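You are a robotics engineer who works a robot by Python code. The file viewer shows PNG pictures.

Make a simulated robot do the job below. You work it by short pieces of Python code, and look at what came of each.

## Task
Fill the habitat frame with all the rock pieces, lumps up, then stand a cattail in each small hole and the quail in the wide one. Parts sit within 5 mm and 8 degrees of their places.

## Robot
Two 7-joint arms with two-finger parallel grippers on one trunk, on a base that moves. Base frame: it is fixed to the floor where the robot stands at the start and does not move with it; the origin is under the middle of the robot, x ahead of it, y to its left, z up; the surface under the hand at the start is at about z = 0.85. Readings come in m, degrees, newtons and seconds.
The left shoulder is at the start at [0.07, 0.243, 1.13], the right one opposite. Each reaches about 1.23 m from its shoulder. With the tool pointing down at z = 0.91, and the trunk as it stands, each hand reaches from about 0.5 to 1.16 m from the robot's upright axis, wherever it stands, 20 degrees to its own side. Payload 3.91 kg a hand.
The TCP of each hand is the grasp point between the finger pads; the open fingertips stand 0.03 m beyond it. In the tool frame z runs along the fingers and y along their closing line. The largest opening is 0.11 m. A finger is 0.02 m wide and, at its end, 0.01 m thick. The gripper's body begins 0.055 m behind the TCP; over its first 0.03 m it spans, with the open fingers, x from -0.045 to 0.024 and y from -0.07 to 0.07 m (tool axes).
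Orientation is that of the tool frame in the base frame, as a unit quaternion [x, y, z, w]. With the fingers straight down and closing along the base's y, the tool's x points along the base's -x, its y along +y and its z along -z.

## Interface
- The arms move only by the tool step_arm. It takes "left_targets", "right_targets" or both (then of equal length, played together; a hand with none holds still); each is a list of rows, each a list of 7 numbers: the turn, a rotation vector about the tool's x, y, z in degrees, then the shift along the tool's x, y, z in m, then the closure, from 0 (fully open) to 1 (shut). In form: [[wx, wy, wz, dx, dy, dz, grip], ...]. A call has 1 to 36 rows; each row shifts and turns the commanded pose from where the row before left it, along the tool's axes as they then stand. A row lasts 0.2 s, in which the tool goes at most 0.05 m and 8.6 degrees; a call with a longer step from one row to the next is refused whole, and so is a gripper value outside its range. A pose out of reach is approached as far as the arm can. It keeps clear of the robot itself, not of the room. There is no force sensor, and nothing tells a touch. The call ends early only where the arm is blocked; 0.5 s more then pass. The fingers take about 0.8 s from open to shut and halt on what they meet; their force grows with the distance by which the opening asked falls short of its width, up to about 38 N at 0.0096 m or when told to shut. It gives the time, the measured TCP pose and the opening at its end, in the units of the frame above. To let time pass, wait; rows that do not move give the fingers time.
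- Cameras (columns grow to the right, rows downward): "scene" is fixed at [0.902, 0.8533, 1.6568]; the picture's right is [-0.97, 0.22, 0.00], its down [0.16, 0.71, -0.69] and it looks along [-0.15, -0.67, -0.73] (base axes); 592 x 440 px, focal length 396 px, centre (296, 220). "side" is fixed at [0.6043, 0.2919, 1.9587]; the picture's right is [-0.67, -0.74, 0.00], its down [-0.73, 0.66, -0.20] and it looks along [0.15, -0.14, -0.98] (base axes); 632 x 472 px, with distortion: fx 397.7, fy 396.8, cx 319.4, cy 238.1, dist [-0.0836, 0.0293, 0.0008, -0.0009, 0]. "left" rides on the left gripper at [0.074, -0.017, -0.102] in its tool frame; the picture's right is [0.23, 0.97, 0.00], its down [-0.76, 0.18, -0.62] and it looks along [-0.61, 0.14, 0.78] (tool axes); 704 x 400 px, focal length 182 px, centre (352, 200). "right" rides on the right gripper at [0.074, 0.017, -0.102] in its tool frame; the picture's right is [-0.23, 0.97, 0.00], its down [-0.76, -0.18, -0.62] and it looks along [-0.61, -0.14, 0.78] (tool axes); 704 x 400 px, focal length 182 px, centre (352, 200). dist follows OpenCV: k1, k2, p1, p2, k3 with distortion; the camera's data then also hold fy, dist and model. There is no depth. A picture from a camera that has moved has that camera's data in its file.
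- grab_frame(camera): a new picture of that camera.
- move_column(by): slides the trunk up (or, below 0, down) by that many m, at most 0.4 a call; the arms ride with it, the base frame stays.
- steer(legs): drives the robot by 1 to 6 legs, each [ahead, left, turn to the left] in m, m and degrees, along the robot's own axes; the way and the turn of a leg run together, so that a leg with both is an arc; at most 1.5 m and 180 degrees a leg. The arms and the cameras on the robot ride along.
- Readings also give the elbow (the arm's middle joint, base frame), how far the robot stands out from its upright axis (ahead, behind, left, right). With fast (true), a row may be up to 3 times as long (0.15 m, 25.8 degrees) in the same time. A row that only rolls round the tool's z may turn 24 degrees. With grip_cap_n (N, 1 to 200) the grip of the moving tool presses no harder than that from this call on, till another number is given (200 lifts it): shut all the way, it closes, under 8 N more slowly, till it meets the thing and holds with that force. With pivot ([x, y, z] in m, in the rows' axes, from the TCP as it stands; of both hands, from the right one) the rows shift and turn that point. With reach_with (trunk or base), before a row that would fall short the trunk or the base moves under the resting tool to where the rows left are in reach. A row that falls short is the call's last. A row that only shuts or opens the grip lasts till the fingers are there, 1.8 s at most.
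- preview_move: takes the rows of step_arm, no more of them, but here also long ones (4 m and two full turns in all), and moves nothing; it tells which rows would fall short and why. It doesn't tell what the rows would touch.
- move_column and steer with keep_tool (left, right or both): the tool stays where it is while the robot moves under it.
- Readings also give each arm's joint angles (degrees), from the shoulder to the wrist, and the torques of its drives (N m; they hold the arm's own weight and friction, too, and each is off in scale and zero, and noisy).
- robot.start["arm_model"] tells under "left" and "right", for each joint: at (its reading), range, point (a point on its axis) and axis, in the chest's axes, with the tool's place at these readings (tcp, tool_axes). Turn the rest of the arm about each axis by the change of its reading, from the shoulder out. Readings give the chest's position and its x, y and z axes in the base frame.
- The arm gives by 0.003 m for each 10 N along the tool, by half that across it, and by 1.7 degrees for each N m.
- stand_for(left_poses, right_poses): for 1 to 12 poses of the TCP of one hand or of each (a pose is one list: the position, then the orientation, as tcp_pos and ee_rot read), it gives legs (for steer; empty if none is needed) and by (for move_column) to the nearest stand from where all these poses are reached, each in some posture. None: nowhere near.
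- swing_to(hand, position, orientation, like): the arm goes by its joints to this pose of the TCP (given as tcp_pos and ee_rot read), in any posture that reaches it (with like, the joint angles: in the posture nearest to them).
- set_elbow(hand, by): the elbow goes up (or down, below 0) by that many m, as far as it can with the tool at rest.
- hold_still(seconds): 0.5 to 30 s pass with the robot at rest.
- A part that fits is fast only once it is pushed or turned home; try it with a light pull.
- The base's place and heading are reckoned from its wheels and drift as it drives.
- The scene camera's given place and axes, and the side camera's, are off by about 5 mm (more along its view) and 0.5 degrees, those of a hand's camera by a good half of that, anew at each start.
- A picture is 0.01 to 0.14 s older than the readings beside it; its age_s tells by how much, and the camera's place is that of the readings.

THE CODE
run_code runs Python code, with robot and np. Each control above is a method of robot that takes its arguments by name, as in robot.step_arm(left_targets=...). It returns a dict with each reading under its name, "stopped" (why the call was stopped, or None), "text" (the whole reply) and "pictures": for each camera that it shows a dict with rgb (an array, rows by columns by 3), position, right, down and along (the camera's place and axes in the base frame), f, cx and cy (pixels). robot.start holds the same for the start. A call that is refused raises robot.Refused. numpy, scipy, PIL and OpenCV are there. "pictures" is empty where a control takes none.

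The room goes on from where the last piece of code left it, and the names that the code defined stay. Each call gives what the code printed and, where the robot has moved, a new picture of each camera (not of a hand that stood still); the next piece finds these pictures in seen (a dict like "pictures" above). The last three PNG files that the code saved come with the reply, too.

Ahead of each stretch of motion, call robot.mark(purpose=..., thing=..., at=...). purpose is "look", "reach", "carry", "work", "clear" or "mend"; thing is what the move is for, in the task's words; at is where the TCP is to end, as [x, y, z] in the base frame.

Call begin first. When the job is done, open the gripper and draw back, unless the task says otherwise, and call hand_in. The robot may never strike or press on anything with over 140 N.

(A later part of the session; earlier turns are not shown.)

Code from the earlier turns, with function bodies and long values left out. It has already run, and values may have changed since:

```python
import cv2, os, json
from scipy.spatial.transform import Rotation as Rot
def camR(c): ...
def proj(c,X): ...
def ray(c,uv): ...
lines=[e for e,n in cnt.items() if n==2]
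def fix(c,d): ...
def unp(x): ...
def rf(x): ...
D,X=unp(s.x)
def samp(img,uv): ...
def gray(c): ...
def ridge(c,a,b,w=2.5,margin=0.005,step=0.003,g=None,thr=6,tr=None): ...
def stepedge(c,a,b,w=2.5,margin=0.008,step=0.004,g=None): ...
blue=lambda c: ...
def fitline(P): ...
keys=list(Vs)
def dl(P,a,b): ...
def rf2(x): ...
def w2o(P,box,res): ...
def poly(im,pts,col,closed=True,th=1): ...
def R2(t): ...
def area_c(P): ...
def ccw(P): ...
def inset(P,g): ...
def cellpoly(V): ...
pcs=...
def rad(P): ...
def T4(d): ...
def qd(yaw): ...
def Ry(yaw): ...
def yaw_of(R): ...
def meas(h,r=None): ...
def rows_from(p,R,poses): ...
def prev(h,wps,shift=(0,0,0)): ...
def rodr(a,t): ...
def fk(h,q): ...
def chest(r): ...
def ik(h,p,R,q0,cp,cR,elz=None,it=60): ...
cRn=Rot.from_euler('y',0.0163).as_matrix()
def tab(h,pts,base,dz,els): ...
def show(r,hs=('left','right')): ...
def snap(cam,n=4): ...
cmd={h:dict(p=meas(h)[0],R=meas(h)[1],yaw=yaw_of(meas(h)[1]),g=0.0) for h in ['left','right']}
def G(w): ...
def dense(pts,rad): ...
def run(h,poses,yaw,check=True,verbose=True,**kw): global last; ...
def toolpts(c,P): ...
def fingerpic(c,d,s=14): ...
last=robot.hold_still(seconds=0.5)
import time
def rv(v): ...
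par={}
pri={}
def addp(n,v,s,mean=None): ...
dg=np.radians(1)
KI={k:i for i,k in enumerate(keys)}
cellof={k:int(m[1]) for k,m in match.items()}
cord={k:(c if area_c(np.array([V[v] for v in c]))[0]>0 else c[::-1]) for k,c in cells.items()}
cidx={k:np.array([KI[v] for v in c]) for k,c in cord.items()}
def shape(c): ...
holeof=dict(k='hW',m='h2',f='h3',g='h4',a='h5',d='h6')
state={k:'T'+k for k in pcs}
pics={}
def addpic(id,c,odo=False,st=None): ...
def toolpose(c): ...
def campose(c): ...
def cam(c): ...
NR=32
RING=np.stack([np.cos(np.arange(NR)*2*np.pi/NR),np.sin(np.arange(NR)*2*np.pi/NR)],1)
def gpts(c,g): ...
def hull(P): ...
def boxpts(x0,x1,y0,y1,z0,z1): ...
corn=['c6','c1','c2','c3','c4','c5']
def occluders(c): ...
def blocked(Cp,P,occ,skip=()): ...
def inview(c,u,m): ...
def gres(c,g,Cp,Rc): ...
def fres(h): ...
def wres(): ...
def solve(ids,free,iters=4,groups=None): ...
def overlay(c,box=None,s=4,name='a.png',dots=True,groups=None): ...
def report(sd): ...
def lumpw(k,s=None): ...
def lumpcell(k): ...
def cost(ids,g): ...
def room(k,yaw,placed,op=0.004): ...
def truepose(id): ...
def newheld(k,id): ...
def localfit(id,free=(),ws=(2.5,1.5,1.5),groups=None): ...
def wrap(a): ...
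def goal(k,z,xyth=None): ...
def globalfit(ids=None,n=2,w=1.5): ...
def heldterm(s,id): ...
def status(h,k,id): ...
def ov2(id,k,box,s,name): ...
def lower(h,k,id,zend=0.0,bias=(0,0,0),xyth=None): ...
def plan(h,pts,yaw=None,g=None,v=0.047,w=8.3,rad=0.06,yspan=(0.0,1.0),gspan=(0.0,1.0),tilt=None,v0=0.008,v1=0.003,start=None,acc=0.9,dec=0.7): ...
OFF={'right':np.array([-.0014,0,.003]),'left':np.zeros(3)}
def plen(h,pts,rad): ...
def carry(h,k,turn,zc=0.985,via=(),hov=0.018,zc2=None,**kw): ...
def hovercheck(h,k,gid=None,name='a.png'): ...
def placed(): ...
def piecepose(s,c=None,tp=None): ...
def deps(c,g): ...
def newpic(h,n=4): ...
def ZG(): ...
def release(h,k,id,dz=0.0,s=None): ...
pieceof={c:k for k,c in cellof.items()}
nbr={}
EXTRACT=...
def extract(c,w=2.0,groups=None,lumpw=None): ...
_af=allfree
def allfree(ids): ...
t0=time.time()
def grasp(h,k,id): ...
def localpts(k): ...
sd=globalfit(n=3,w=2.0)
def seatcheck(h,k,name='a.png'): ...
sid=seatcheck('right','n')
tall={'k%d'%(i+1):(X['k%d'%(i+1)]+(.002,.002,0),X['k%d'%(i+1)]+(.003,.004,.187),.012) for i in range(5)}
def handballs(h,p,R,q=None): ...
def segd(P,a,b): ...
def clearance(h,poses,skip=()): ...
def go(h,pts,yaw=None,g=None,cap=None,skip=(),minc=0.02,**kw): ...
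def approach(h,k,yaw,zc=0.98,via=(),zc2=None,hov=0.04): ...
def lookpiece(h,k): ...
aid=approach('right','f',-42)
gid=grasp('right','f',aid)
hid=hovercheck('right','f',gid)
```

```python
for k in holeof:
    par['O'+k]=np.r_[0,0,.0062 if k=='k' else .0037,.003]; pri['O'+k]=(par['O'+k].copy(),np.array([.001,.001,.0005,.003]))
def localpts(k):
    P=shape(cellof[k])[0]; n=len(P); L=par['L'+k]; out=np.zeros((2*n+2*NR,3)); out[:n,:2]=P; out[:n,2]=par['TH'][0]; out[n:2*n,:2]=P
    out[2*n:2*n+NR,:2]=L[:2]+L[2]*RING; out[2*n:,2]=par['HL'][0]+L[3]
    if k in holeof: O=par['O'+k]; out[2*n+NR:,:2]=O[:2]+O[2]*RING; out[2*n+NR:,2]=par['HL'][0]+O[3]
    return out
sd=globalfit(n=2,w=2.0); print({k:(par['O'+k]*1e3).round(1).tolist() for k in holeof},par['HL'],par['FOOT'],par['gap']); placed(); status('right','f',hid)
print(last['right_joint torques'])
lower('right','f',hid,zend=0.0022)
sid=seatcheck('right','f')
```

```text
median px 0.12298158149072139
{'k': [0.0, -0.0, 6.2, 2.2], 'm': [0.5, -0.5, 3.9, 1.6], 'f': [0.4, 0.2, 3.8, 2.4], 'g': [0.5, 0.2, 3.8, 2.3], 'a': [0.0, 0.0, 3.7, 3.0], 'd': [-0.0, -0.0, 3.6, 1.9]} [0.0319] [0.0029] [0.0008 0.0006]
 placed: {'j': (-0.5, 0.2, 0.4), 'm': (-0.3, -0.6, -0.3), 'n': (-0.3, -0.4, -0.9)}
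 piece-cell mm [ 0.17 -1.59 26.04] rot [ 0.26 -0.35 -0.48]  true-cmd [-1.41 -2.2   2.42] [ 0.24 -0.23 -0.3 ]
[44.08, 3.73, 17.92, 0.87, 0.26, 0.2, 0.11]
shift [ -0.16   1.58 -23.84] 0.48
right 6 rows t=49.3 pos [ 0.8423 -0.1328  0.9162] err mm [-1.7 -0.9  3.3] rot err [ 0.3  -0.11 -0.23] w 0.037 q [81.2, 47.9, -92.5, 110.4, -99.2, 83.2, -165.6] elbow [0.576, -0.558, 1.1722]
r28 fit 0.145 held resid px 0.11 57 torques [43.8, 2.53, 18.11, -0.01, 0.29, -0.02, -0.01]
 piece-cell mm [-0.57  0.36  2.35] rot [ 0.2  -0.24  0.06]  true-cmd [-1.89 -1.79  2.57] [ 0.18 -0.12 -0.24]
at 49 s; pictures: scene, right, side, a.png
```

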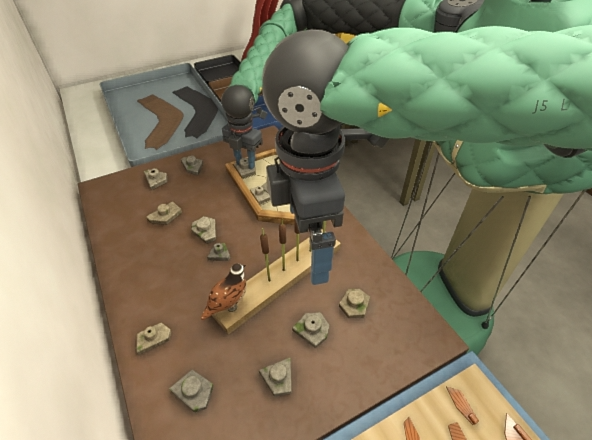

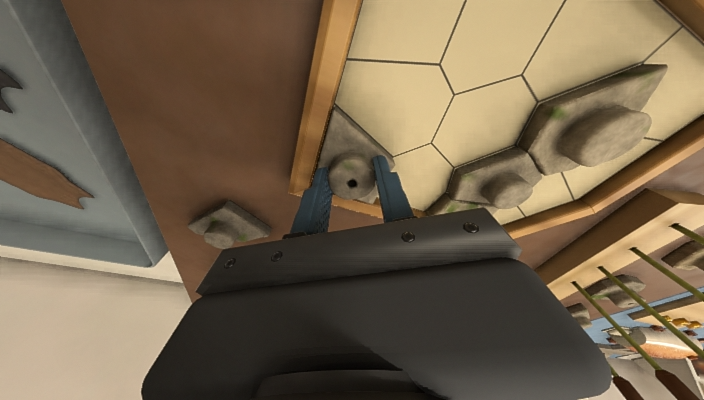

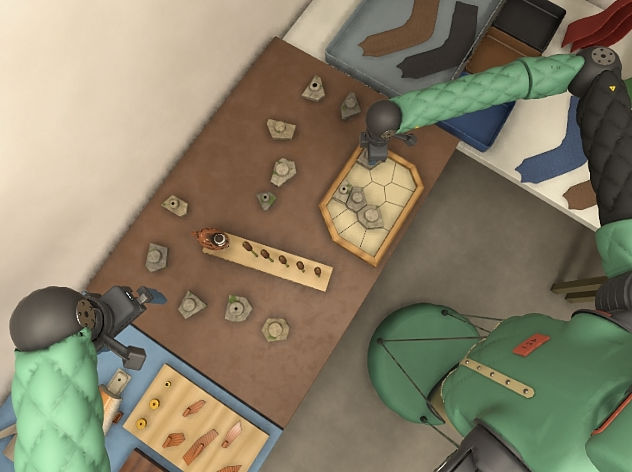

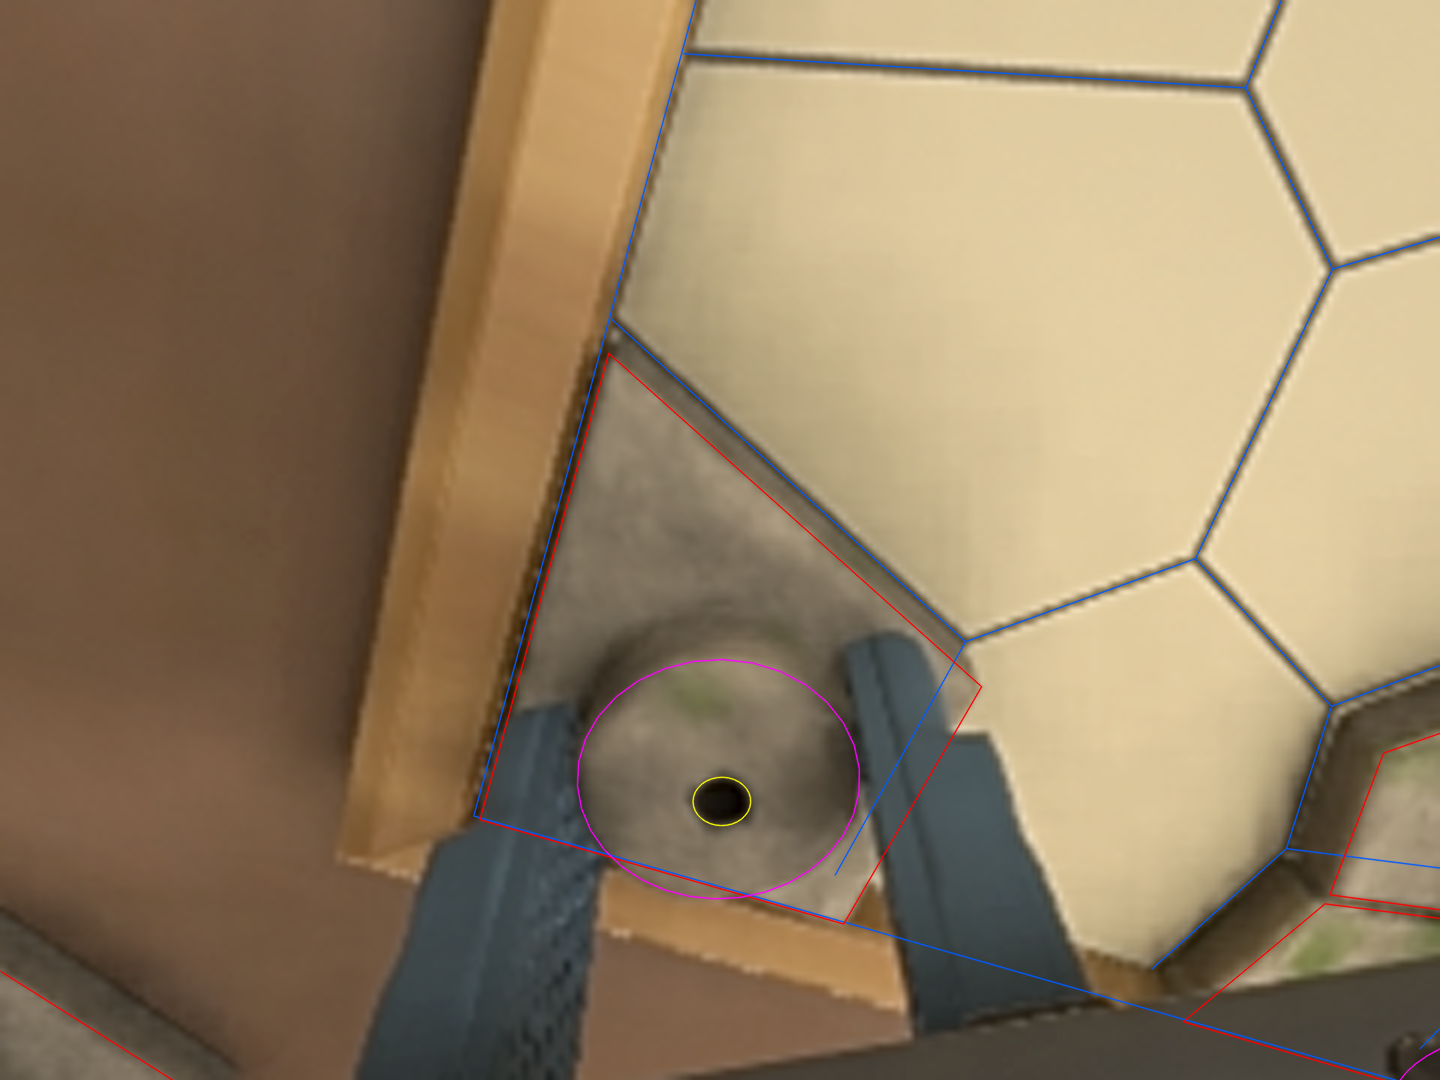

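```python
def piece(h,k,yaw,turn,akw={},ckw={}):
    global aid,gid,hid,sid
    aid=approach(h,k,yaw,**akw); gid=grasp(h,k,aid)
    carry(h,k,turn,**dict(dict(zc=0.99,hov=0.025),**ckw))
    finish(h,k)
def finish(h,k):
    global hid,sid
    hid=hovercheck(h,k,gid,name='c.png'); p,R=piecepose(state[k],pics[hid]); print('torques',last[h+'_joint torques'])
    assert np.linalg.norm(p[:2]-shape(cellof[k])[1])<0.005 and np.degrees(np.linalg.norm(Rot.from_matrix(R).as_rotvec()))<5
    lower(h,k,hid,zend=0.0022); sid=seatcheck(h,k)
OFF['right']=np.array([-.0015,-.0007,.002])
release('right','f',sid)
piece('right','l',5,-129)
```

```text
clear hand (np.float64(0.295), 'k1', 0) forearm (np.float64(0.315), 'k1', 0) wall 0.278 pred [  83.   42.  -90.   85.  -95.   85. -142.] [ 0.62 -0.52  1.18]
right 11 rows t=52.7 pos [ 1.0085 -0.2052  0.9404] err mm [-2.   0.5  2.9] rot err [ 0.35 -0.21  0.04] w 0.0538 q [83.5, 42.8, -90.1, 85.9, -94.7, 84.4, -141.9] elbow [0.6101, -0.5228, 1.1858]
r29 fit 0.2 piece rms 0.22 45 change [ 0.23 -0.11 -0.21] lump [ 0.3  0.2 15.4 -0.4] true-cmd [-2.37 -0.92  2.6 ]
hover true-cmd [-2.37 -0.92  2.6 ]
right 6 rows t=54.9 pos [ 1.0094 -0.2062  0.8999] err mm [-2.1 -0.8  3. ] rot err [-0.12  0.11  0.04] w 0.0314 q [82.0, 41.9, -91.8, 84.3, -95.5, 82.0, -142.3] elbow [0.6137, -0.515, 1.1682]
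r30 fit 0.165 held [ -0.2   -0.05 124.05 -50.63   0.11  -0.18] change [ 0.33 -0.24 -0.02 -0.07 -0.03 -0.04] true-cmd [-0.98 -0.97  3.29]
clear hand (np.float64(0.291), 'k1', 19) forearm (np.float64(0.317), 'k1', 20) wall 0.277 pred [  80.   57.  -91.  125. -100.   86.   13.] [ 0.52 -0.61  1.17]
right 21 rows t=59.4 pos [ 0.7344 -0.1628  0.9386] err mm [-2.2 -1.1  1.9] rot err [-0.2  -0.11 -0.01] w 0.0314 q [79.8, 56.6, -90.4, 125.3, -100.1, 85.9, 13.0] elbow [0.512, -0.6142, 1.1758]
yaw -124.0
r31 fit 0.153 held change [-0.19 -0.24 -0.11  0.19  0.01 -0.02] sd [0.13 0.1  0.18] n {'V': 230, 'f': 50, 'j': 45, 'l': 59}
 piece-cell mm [ 0.99  1.14 25.81] rot [-0.38  0.01  0.03]  true-cmd [-0.42  0.28  2.63] [-0.15  0.    0.14]
 placed: {'f': (-0.7, 0.4, 0.5), 'j': (-0.5, 0.2, 0.3), 'm': (-0.3, -0.6, -0.3), 'n': (-0.2, -0.4, -1.2)}
torques [36.47, 4.69, 15.44, 1.49, 0.25, -0.13, -0.04]
shift [ -0.99  -1.14 -23.61] -0.03
right 6 rows t=60.8 pos [ 0.7333 -0.1633  0.9167] err mm [-2.3 -0.5  3.6] rot err [0.   0.   0.12] w 0.0314 q [78.1, 56.6, -91.1, 124.9, -102.1, 84.5, 12.7] elbow [0.5088, -0.6151, 1.1667]
r32 fit 0.156 held resid px 0.19 41 torques [36.17, 5.65, 16.04, 0.23, 0.14, 0.12, -0.01]
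 piece-cell mm [-0.13 -0.69  2.86] rot [-0.29  0.1   0.04]  true-cmd [-0.47 -0.49  3.28] [-0.06  0.09  0.17]
at 61 s; pictures: scene, right, side, b.png, c.png, a.png
```

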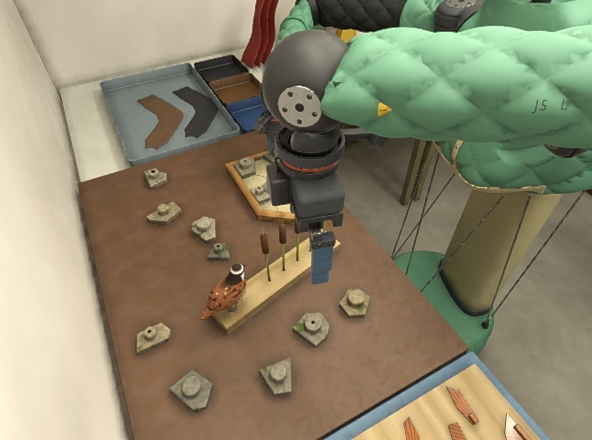

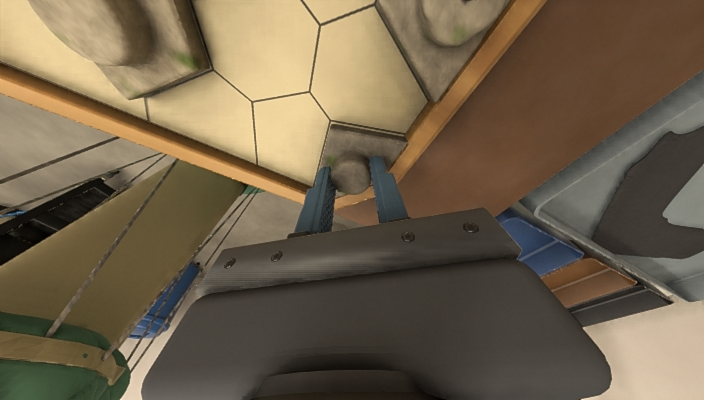

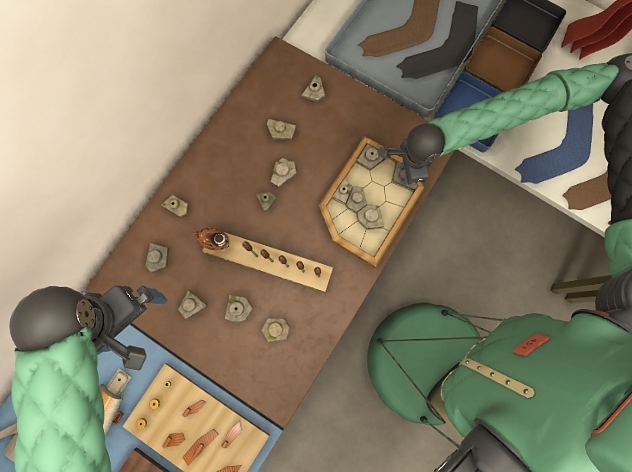

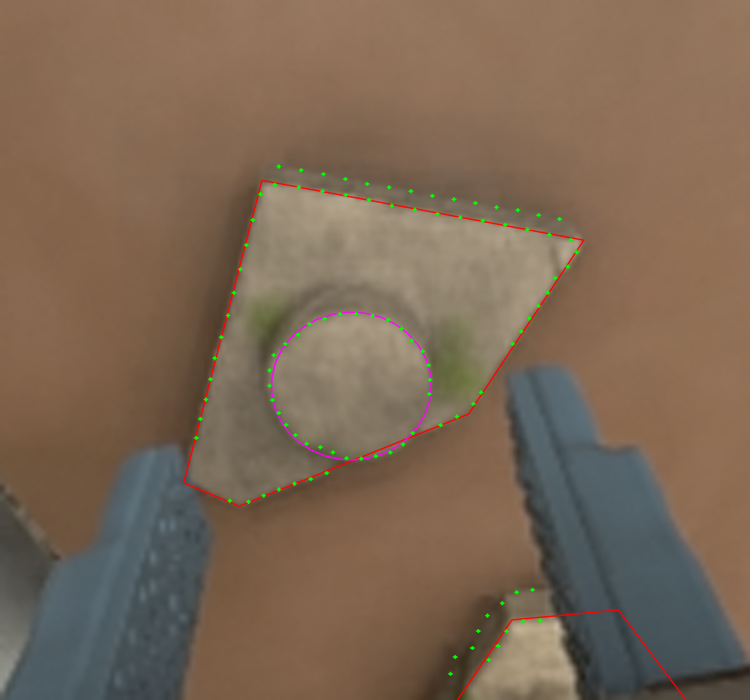

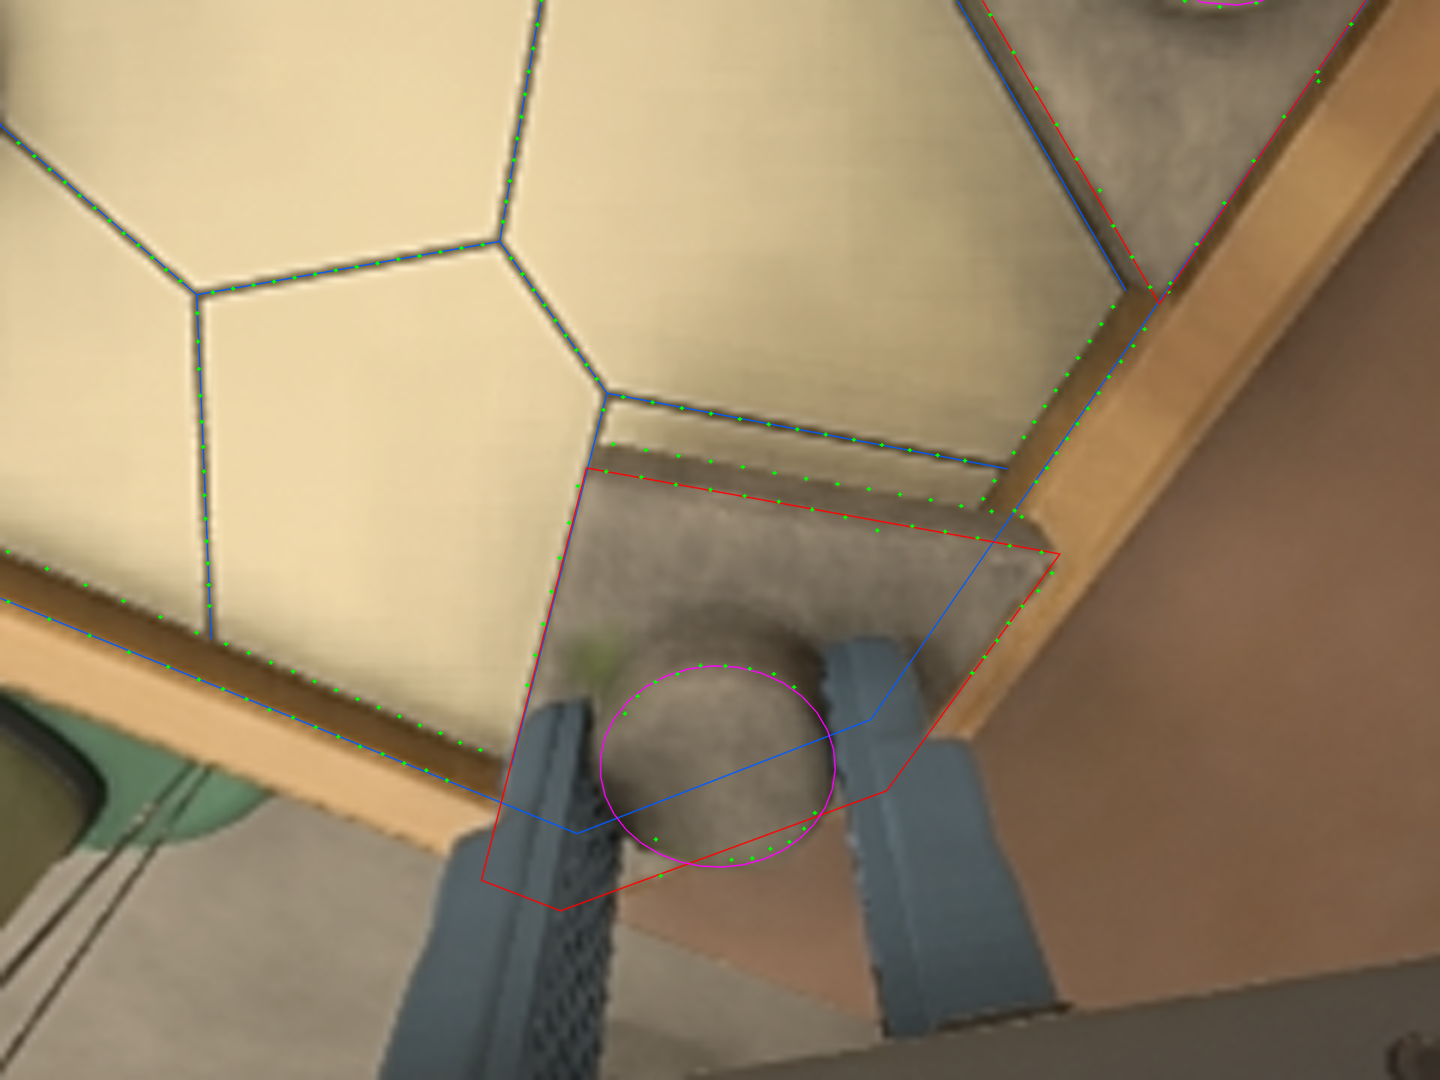

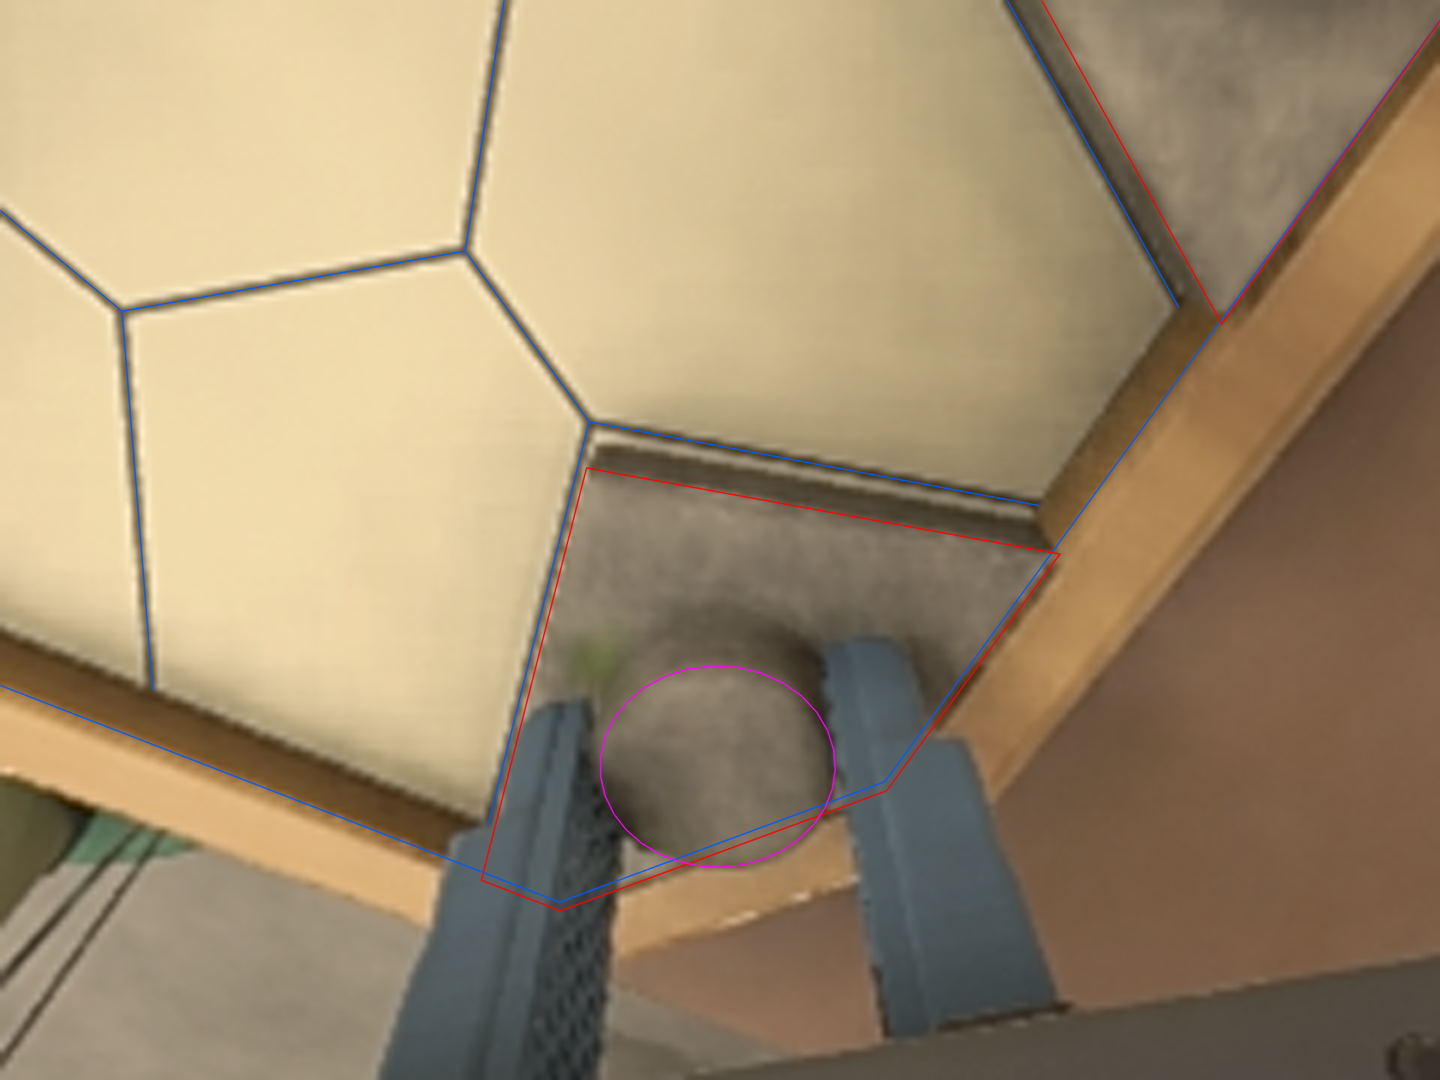

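```python
def hovercheck(h,k,gid=None,name=None):
    id=newpic(h); c=pics[id]; s=state[k]; v0=par[s].copy(); Fs=[v for v in state.values() if v[0]=='F']
    ids=[id]+([gid] if gid else []); old=[i for i in pics if i not in ids and any(pics[i]['obs'] and g in pics[i]['obs'] and pics[i]['st'][g] in Fs for g in pics[i]['st'])]
    for w in(2.5,1.5,1.5):
        extract(c,w); sd,e=solve(ids+old,['d'+i for i in ids]+[s]+Fs,2)
    print(id,'fit',round(e,3),'held change',((par[s]-v0)*[1e3,1e3,57.3,1e3,57.3,57.3]).round(2),'sd',(sd['d'+id][3:]*1e3).round(2),'n',{g:len(o[0]) for g,o in c['obs'].items()})
    status(h,k,id); placed(); overlay(c,(252,60,452,220),4,name); return id
def seatcheck(h,k,name='a.png'):
    id=newpic(h); c=pics[id]; c['seated']=True; s=state[k]
    sd,e=localfit(id,groups=['V']+[o for o in pcs if o!=k],ws=(2,1.5)); extract(c,1.5,[k])
    r=gres(c,k,*campose(c)) if k in c['obs'] else np.array([9.])
    print(id,'fit',round(e,3),'held resid px',round(np.median(np.abs(r))*.35,2),len(r),'torques',last[h+'_joint torques'])
    status(h,k,id); overlay(c,(252,60,452,220),5,name,dots=False); return id
release('right','l',sid)
piece('right','h',-152,177)
```

```text
clear hand (np.float64(0.175), 'k5', 10) forearm (np.float64(0.201), 'k5', 12) wall 0.163 pred [ 82.  20. -88.  81. -98.  88.  33.] [ 0.72 -0.33  1.15]
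right 13 rows t=64.6 pos [0.986  0.0848 0.9405] err mm [-1.9 -1.3  3. ] rot err [ 0.06 -0.22  0.13] w 0.0594 q [82.4, 20.7, -88.6, 82.3, -97.3, 87.4, 33.5] elbow [0.7057, -0.3386, 1.1611]
r33 fit 0.164 piece rms 0.41 50 change [-0.02  0.42 -0.47] lump [ 0.1 -0.3 18.1 -0.1] true-cmd [-1.34 -0.48  2.84]
hover true-cmd [-1.34 -0.48  2.84]
right 6 rows t=66.7 pos [0.9844 0.0865 0.8993] err mm [-2.9  0.6  2.6] rot err [ 0.17 -0.19  0.02] w 0.0365 q [80.2, 20.4, -89.6, 81.4, -99.1, 85.0, 33.2] elbow [0.7018, -0.3347, 1.1405]
r34 fit 0.179 held [  0.13  -0.11 -25.45 -50.32   0.05  -0.31] change [-0.06 -0.26  0.39 -0.08  0.03 -0.06] true-cmd [-1.27 -0.68  3.22]
clear hand (np.float64(0.174), 'k3', 12) forearm (np.float64(0.195), 'k5', 0) wall 0.163 pred [  84.   51.  -94.  119.  -98.   84. -137.] [ 0.57 -0.58  1.18]
right 27 rows t=72.5 pos [ 0.7856 -0.1307  0.9381] err mm [-2.  -0.4  1.7] rot err [ 0.14 -0.09 -0.04] w 0.0365 q [82.8, 51.0, -92.9, 118.6, -98.5, 84.3, -137.4] elbow [0.558, -0.5802, 1.182]
yaw 25.5
r35 fit 0.154 held change [-0.01  0.09 -0.31 -0.07 -0.    0.01] sd [0.14 0.12 0.21] n {'V': 183, 'c': 15, 'd': 4, 'f': 30, 'h': 75, 'j': 71, 'l': 87, 'm': 12, 'n': 68}
 piece-cell mm [-0.96 -0.49 25.11] rot [ 0.39 -0.38 -0.28]  true-cmd [-2.52 -1.45  2.19] [ 0.21 -0.13  0.03]
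 placed: {'f': (-0.7, 0.4, 0.5), 'j': (-0.5, 0.1, 0.1), 'l': (-1.9, -0.0, -0.4), 'm': (-0.2, -0.5, -0.2), 'n': (-0.1, -0.3, -1.5)}
torques [41.24, 3.07, 18.03, 0.6, 0.19, -0.02, -0.02]
shift [  0.96   0.49 -22.91] 0.28
right 6 rows t=74.2 pos [ 0.7876 -0.1294  0.9165] err mm [-1.   0.4  3. ] rot err [0.   0.   0.03] w 0.0365 q [81.3, 50.6, -93.6, 117.8, -100.1, 83.2, -138.0] elbow [0.5567, -0.5757, 1.1736]
r36 fit 0.156 held resid px 0.2 57 torques [40.53, 4.02, 17.02, 1.13, 0.38, -0.11, 0.05]
 piece-cell mm [ 0.08 -0.3   2.04] rot [ 0.34 -0.25  0.1 ]  true-cmd [-2.33 -1.7   2.02] [0.16 0.   0.13]
at 74 s; pictures: scene, right, side, b.png, c.png, a.png
```

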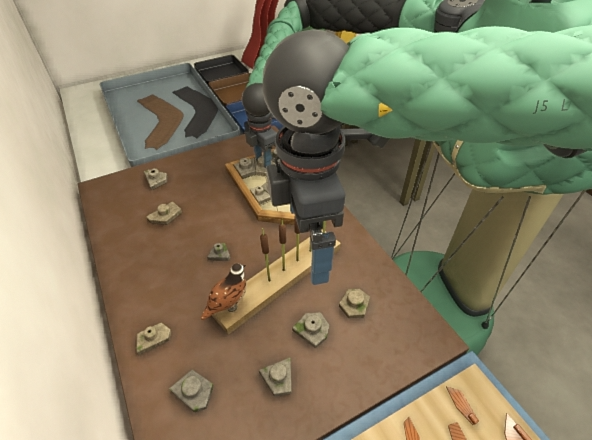

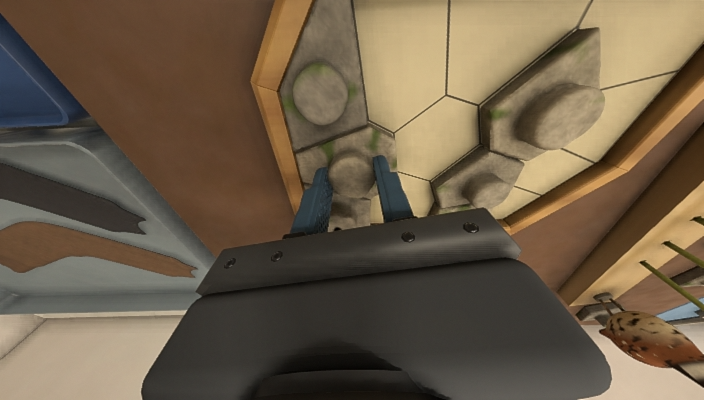

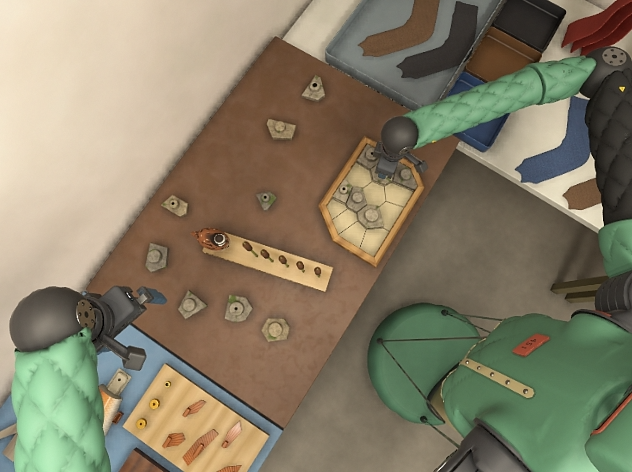

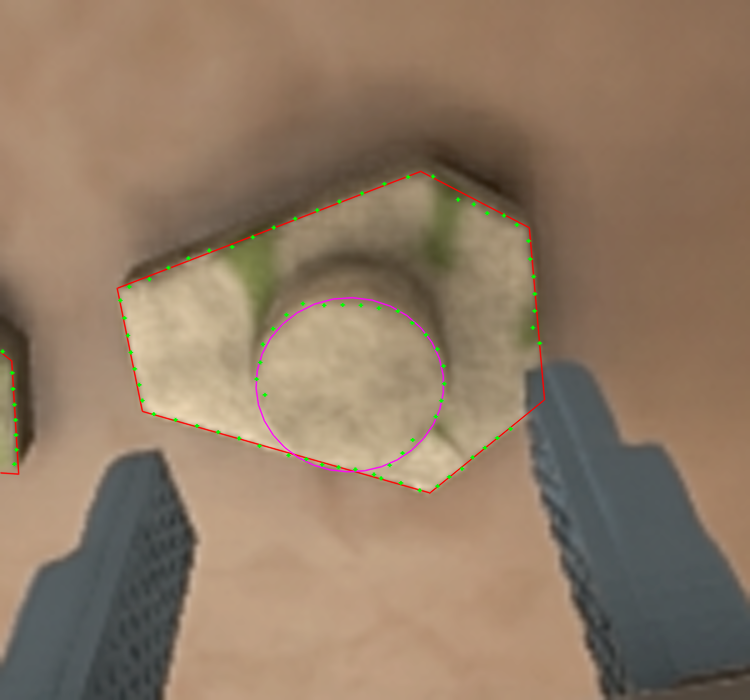

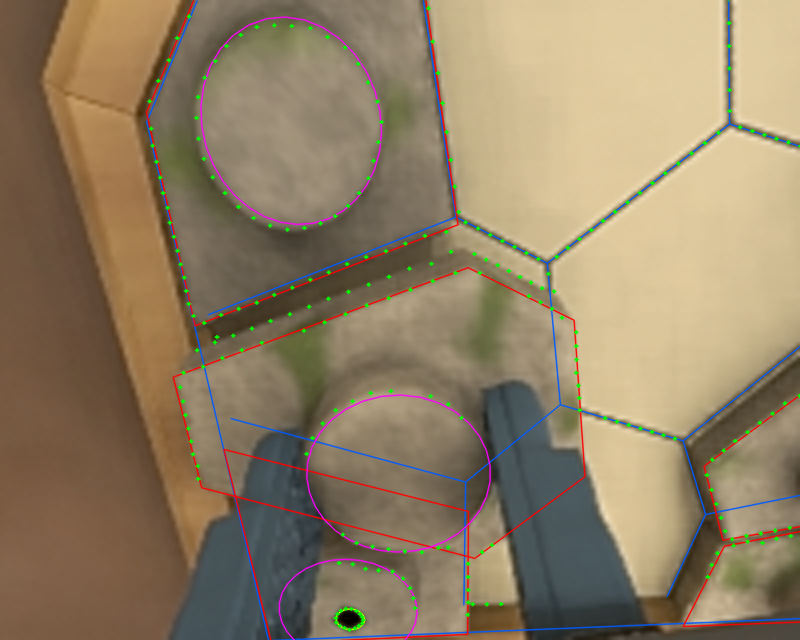

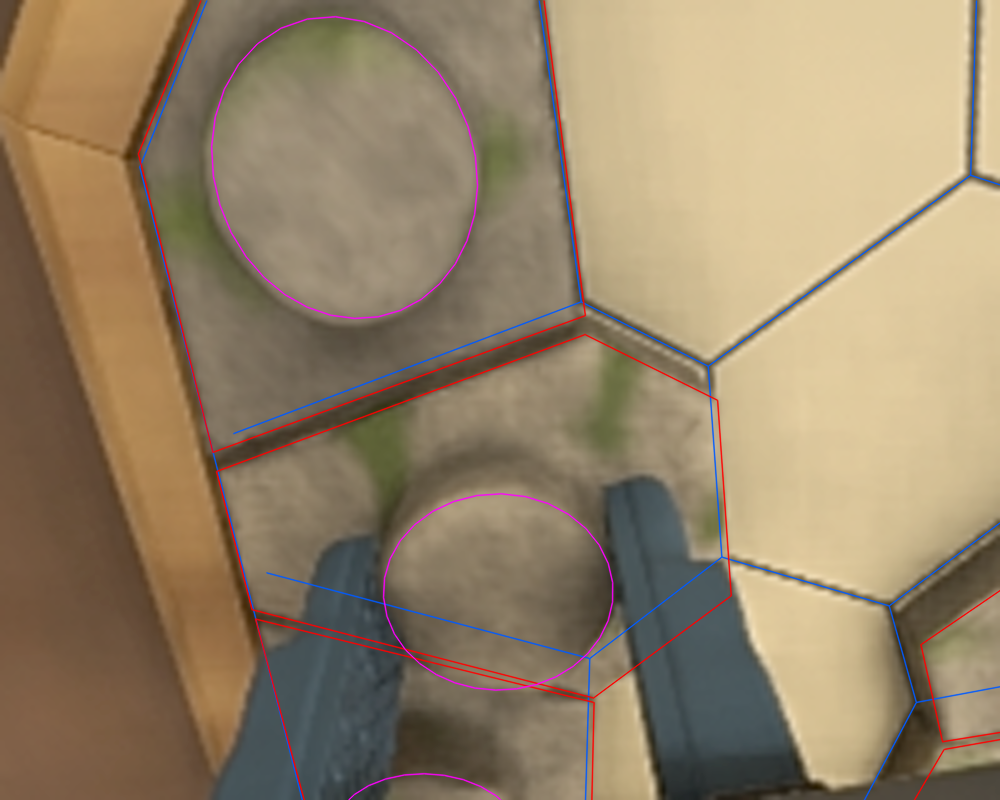

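```python
EXTRACT=EXTRACT.replace("E.append((i+n,j+n,'wood',sk,.5))","E.append((i+n,j+n,'rimtop',sk,.5))"); exec(EXTRACT)
t0=time.time(); sd=globalfit(n=2,w=1.5); report(sd); print(par['FOOT'],time.time()-t0); placed()
for k,i in [('m','r10'),('j','r14'),('n','r24'),('f','r28'),('l','r32'),('h','r36')]:
    p,R=piecepose(pics[i]['st'][k],pics[i]); print(k,((p-np.r_[shape(cellof[k])[1],par['ZF'][0]])*1e3).round(2),np.degrees(Rot.from_matrix(R).as_rotvec()).round(2))
overlay(pics['r35'],(230,0,630,240),4,'a.png')
```

```text
median px 0.12593273622789591
side [ 0.33 -0.07 -0.04] [ 1.4 -1.2 -2.3] sd [0.11 0.11 0.04] [2.2 2.2 0.9]
scene [-0.06  0.41  0.09] [ 4.  -4.1 -2.3] sd [0.06 0.07 0.05] [1.3 1.1 1. ]
left [ 0.17  0.   -0.02] [-0.  -0.6  4.6] sd [0.08 0.08 0.07] [0.3 0.3 0.4]
right [ 0.24 -0.21 -0.06] [-0.7 -0.7 -2.3] sd [0.03 0.03 0.03] [0.1 0.2 0.3]
odo [ 0.35  0.25 -1.22] [0.67 1.03 1.19]
ZF [863.36] [0.37]
ZT [849.95] [0.38]
RH [12.92] [0.04]
TH [12.28] [0.09]
HL [31.89] [0.42]
gap [0.82 0.57] [0.02 0.06]
pad [ 9.46 30.05] [0.1  0.28]
[0.0026] 25.1409649848938
 placed: {'f': (-0.6, 0.4, 0.5), 'j': (-0.4, -0.0, -0.1), 'l': (-2.0, 0.0, -0.3), 'm': (0.0, -0.6, -0.2), 'n': (-0.1, 0.0, -1.8)}
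m [ 1.07 -0.2   2.4 ] [ 0.04 -0.21  0.04]
j [-0.78 -0.25  3.33] [-0.48 -0.43 -0.29]
n [-0.1   0.08  3.03] [ 0.35  0.33 -0.23]
f [-0.55  0.46  2.48] [ 0.16 -0.23 -0.  ]
l [-0.22 -0.58  2.78] [-0.32  0.04 -0.03]
h [ 0.06 -0.2   2.07] [ 0.22 -0.16  0.06]
at 74 s; pictures: a.png
```

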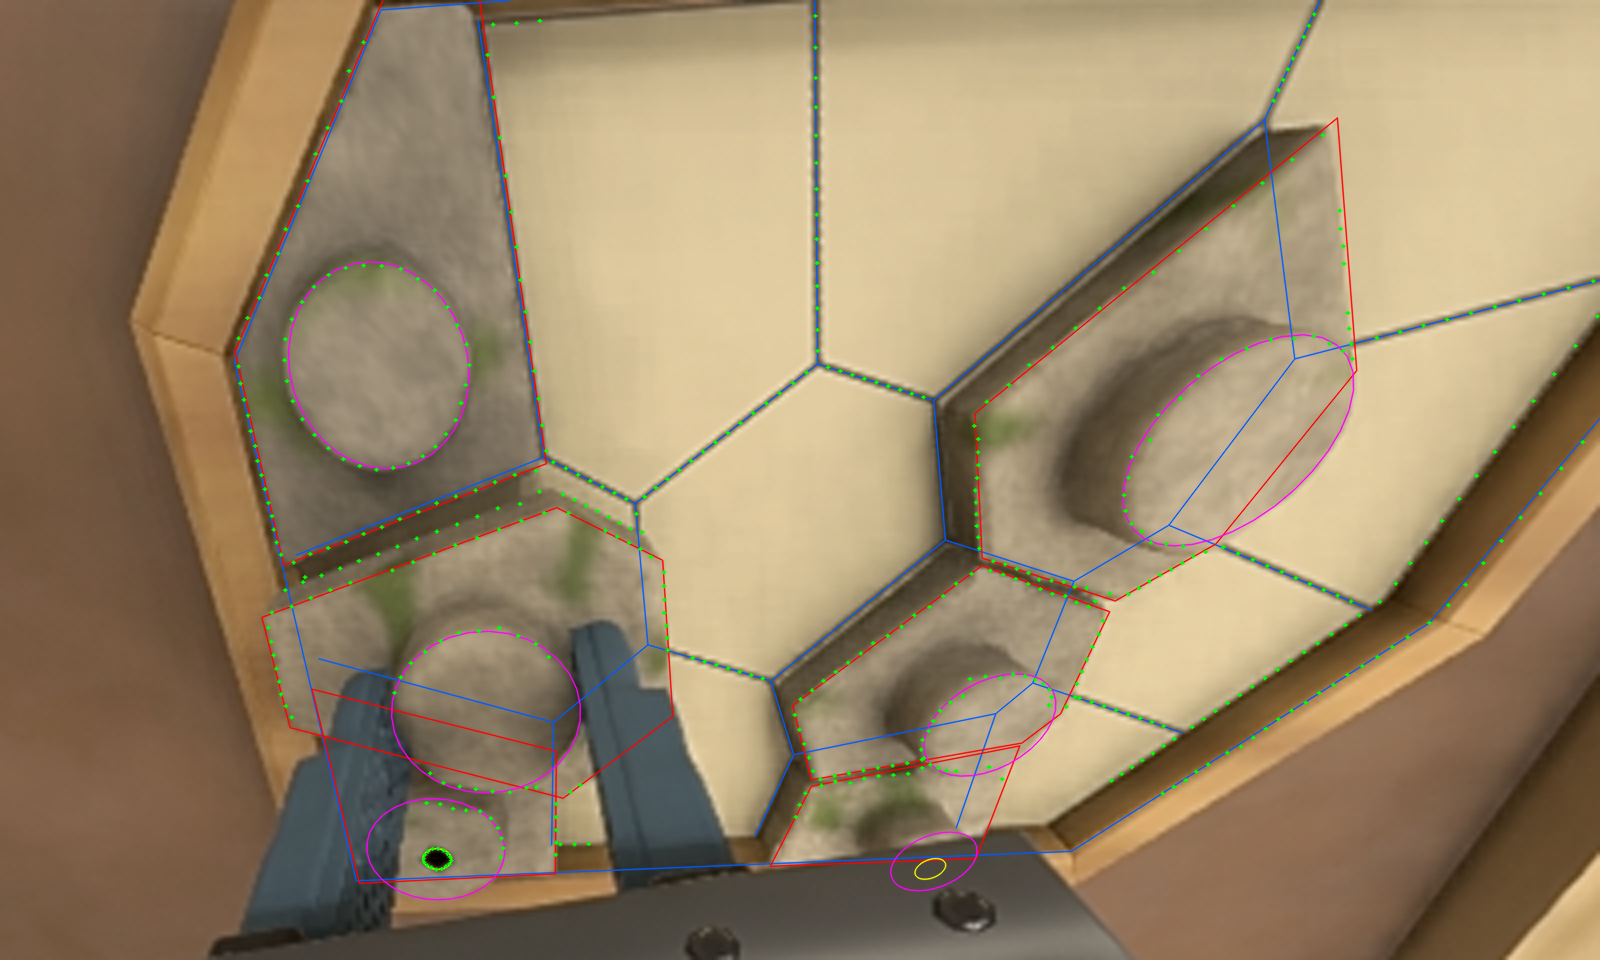

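```python
def ZG(): return par['ZT'][0]+0.0502
release('right','h',sid)
piece('right','k',2,-180)
```

```text
clear hand (np.float64(0.273), 'k1', 0) forearm (np.float64(0.295), 'k1', 0) wall 0.156 pred [  84.   28.  -90.   62.  -94.   85. -149.] [ 0.69 -0.41  1.18]
right 13 rows t=77.9 pos [ 1.1241 -0.1655  0.9387] err mm [-1.6 -0.8  0.6] rot err [ 0.12 -0.11  0.06] w 0.0526 q [84.4, 29.1, -90.1, 62.8, -93.3, 84.6, -148.4] elbow [0.679, -0.4126, 1.1816]
r37 fit 0.157 piece rms 0.22 43 change [ 0.84 -0.85 -0.15] lump [ 0.5  0.1 15.2 -0.4] true-cmd [-1.58 -1.27  0.82]
hover true-cmd [-1.58 -1.27  0.82]
right 6 rows t=80.3 pos [ 1.124  -0.1641  0.9003] err mm [-2.2  1.   1. ] rot err [ 0.12 -0.11  0.06] w 0.0312 q [82.2, 28.4, -90.6, 61.4, -94.2, 82.3, -148.8] elbow [0.6799, -0.4073, 1.166]
r38 fit 0.195 held [  0.79  -0.02 179.52 -50.64  -0.09   0.11] change [-0.07  2.69  0.98 -0.17 -0.03  0.01] true-cmd [-2.17  1.35  1.23]
clear hand (np.float64(0.185), 'k1', 25) forearm (np.float64(0.209), 'k1', 27) wall 0.155 pred [  78.   46.  -90.  130. -102.   89.   83.] [ 0.59 -0.55  1.15]
right 28 rows t=86.3 pos [ 0.6828 -0.0544  0.9382] err mm [-2.3 -0.1  1.2] rot err [ 0.   -0.23  0.31] w 0.0311 q [79.5, 46.2, -91.1, 130.0, -101.7, 88.0, 83.1] elbow [0.5841, -0.5469, 1.1627]
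yaw -179.5
r39 fit 0.149 held change [ 0.06 -0.05 -0.    0.04 -0.02 -0.06] sd [0.11 0.09 0.14] n {'V': 176, 'e': 46, 'h': 29, 'j': 84, 'k': 63, 'l': 68, 'm': 12, 'n': 78}
 piece-cell mm [-0.3   0.67 24.39] rot [-0.08 -0.19  0.31]  true-cmd [-1.87  0.1   1.36] [-0.19 -0.14  0.31]
 placed: {'f': (-0.6, 0.4, 0.5), 'h': (-0.7, -0.3, 0.5), 'j': (-0.4, 0.0, -0.0), 'l': (-2.0, -0.0, -0.3), 'm': (0.3, -0.6, -0.3), 'n': (-0.2, 0.1, -1.4)}
torques [39.32, 3.99, 15.51, 1.53, 0.21, 0.02, 0.01]
shift [  0.3   -0.68 -22.19] -0.31
right 6 rows t=87.8 pos [ 0.6818 -0.0555  0.9179] err mm [-3.6 -0.5  3.1] rot err [-0.11 -0.    0.28] w 0.0311 q [77.8, 46.2, -92.0, 129.3, -103.8, 87.1, 83.1] elbow [0.5811, -0.5488, 1.147]
r40 fit 0.26 held resid px 0.25 59 torques [40.25, 4.57, 15.73, 1.9, 0.12, 0.01, 0.14]
 piece-cell mm [ 0.2  -0.56  3.03] rot [-0.05 -0.06 -0.19]  true-cmd [-1.55 -0.49  2.18] [-0.16 -0.01  0.12]
at 88 s; pictures: scene, right, side, b.png, c.png, a.png
```

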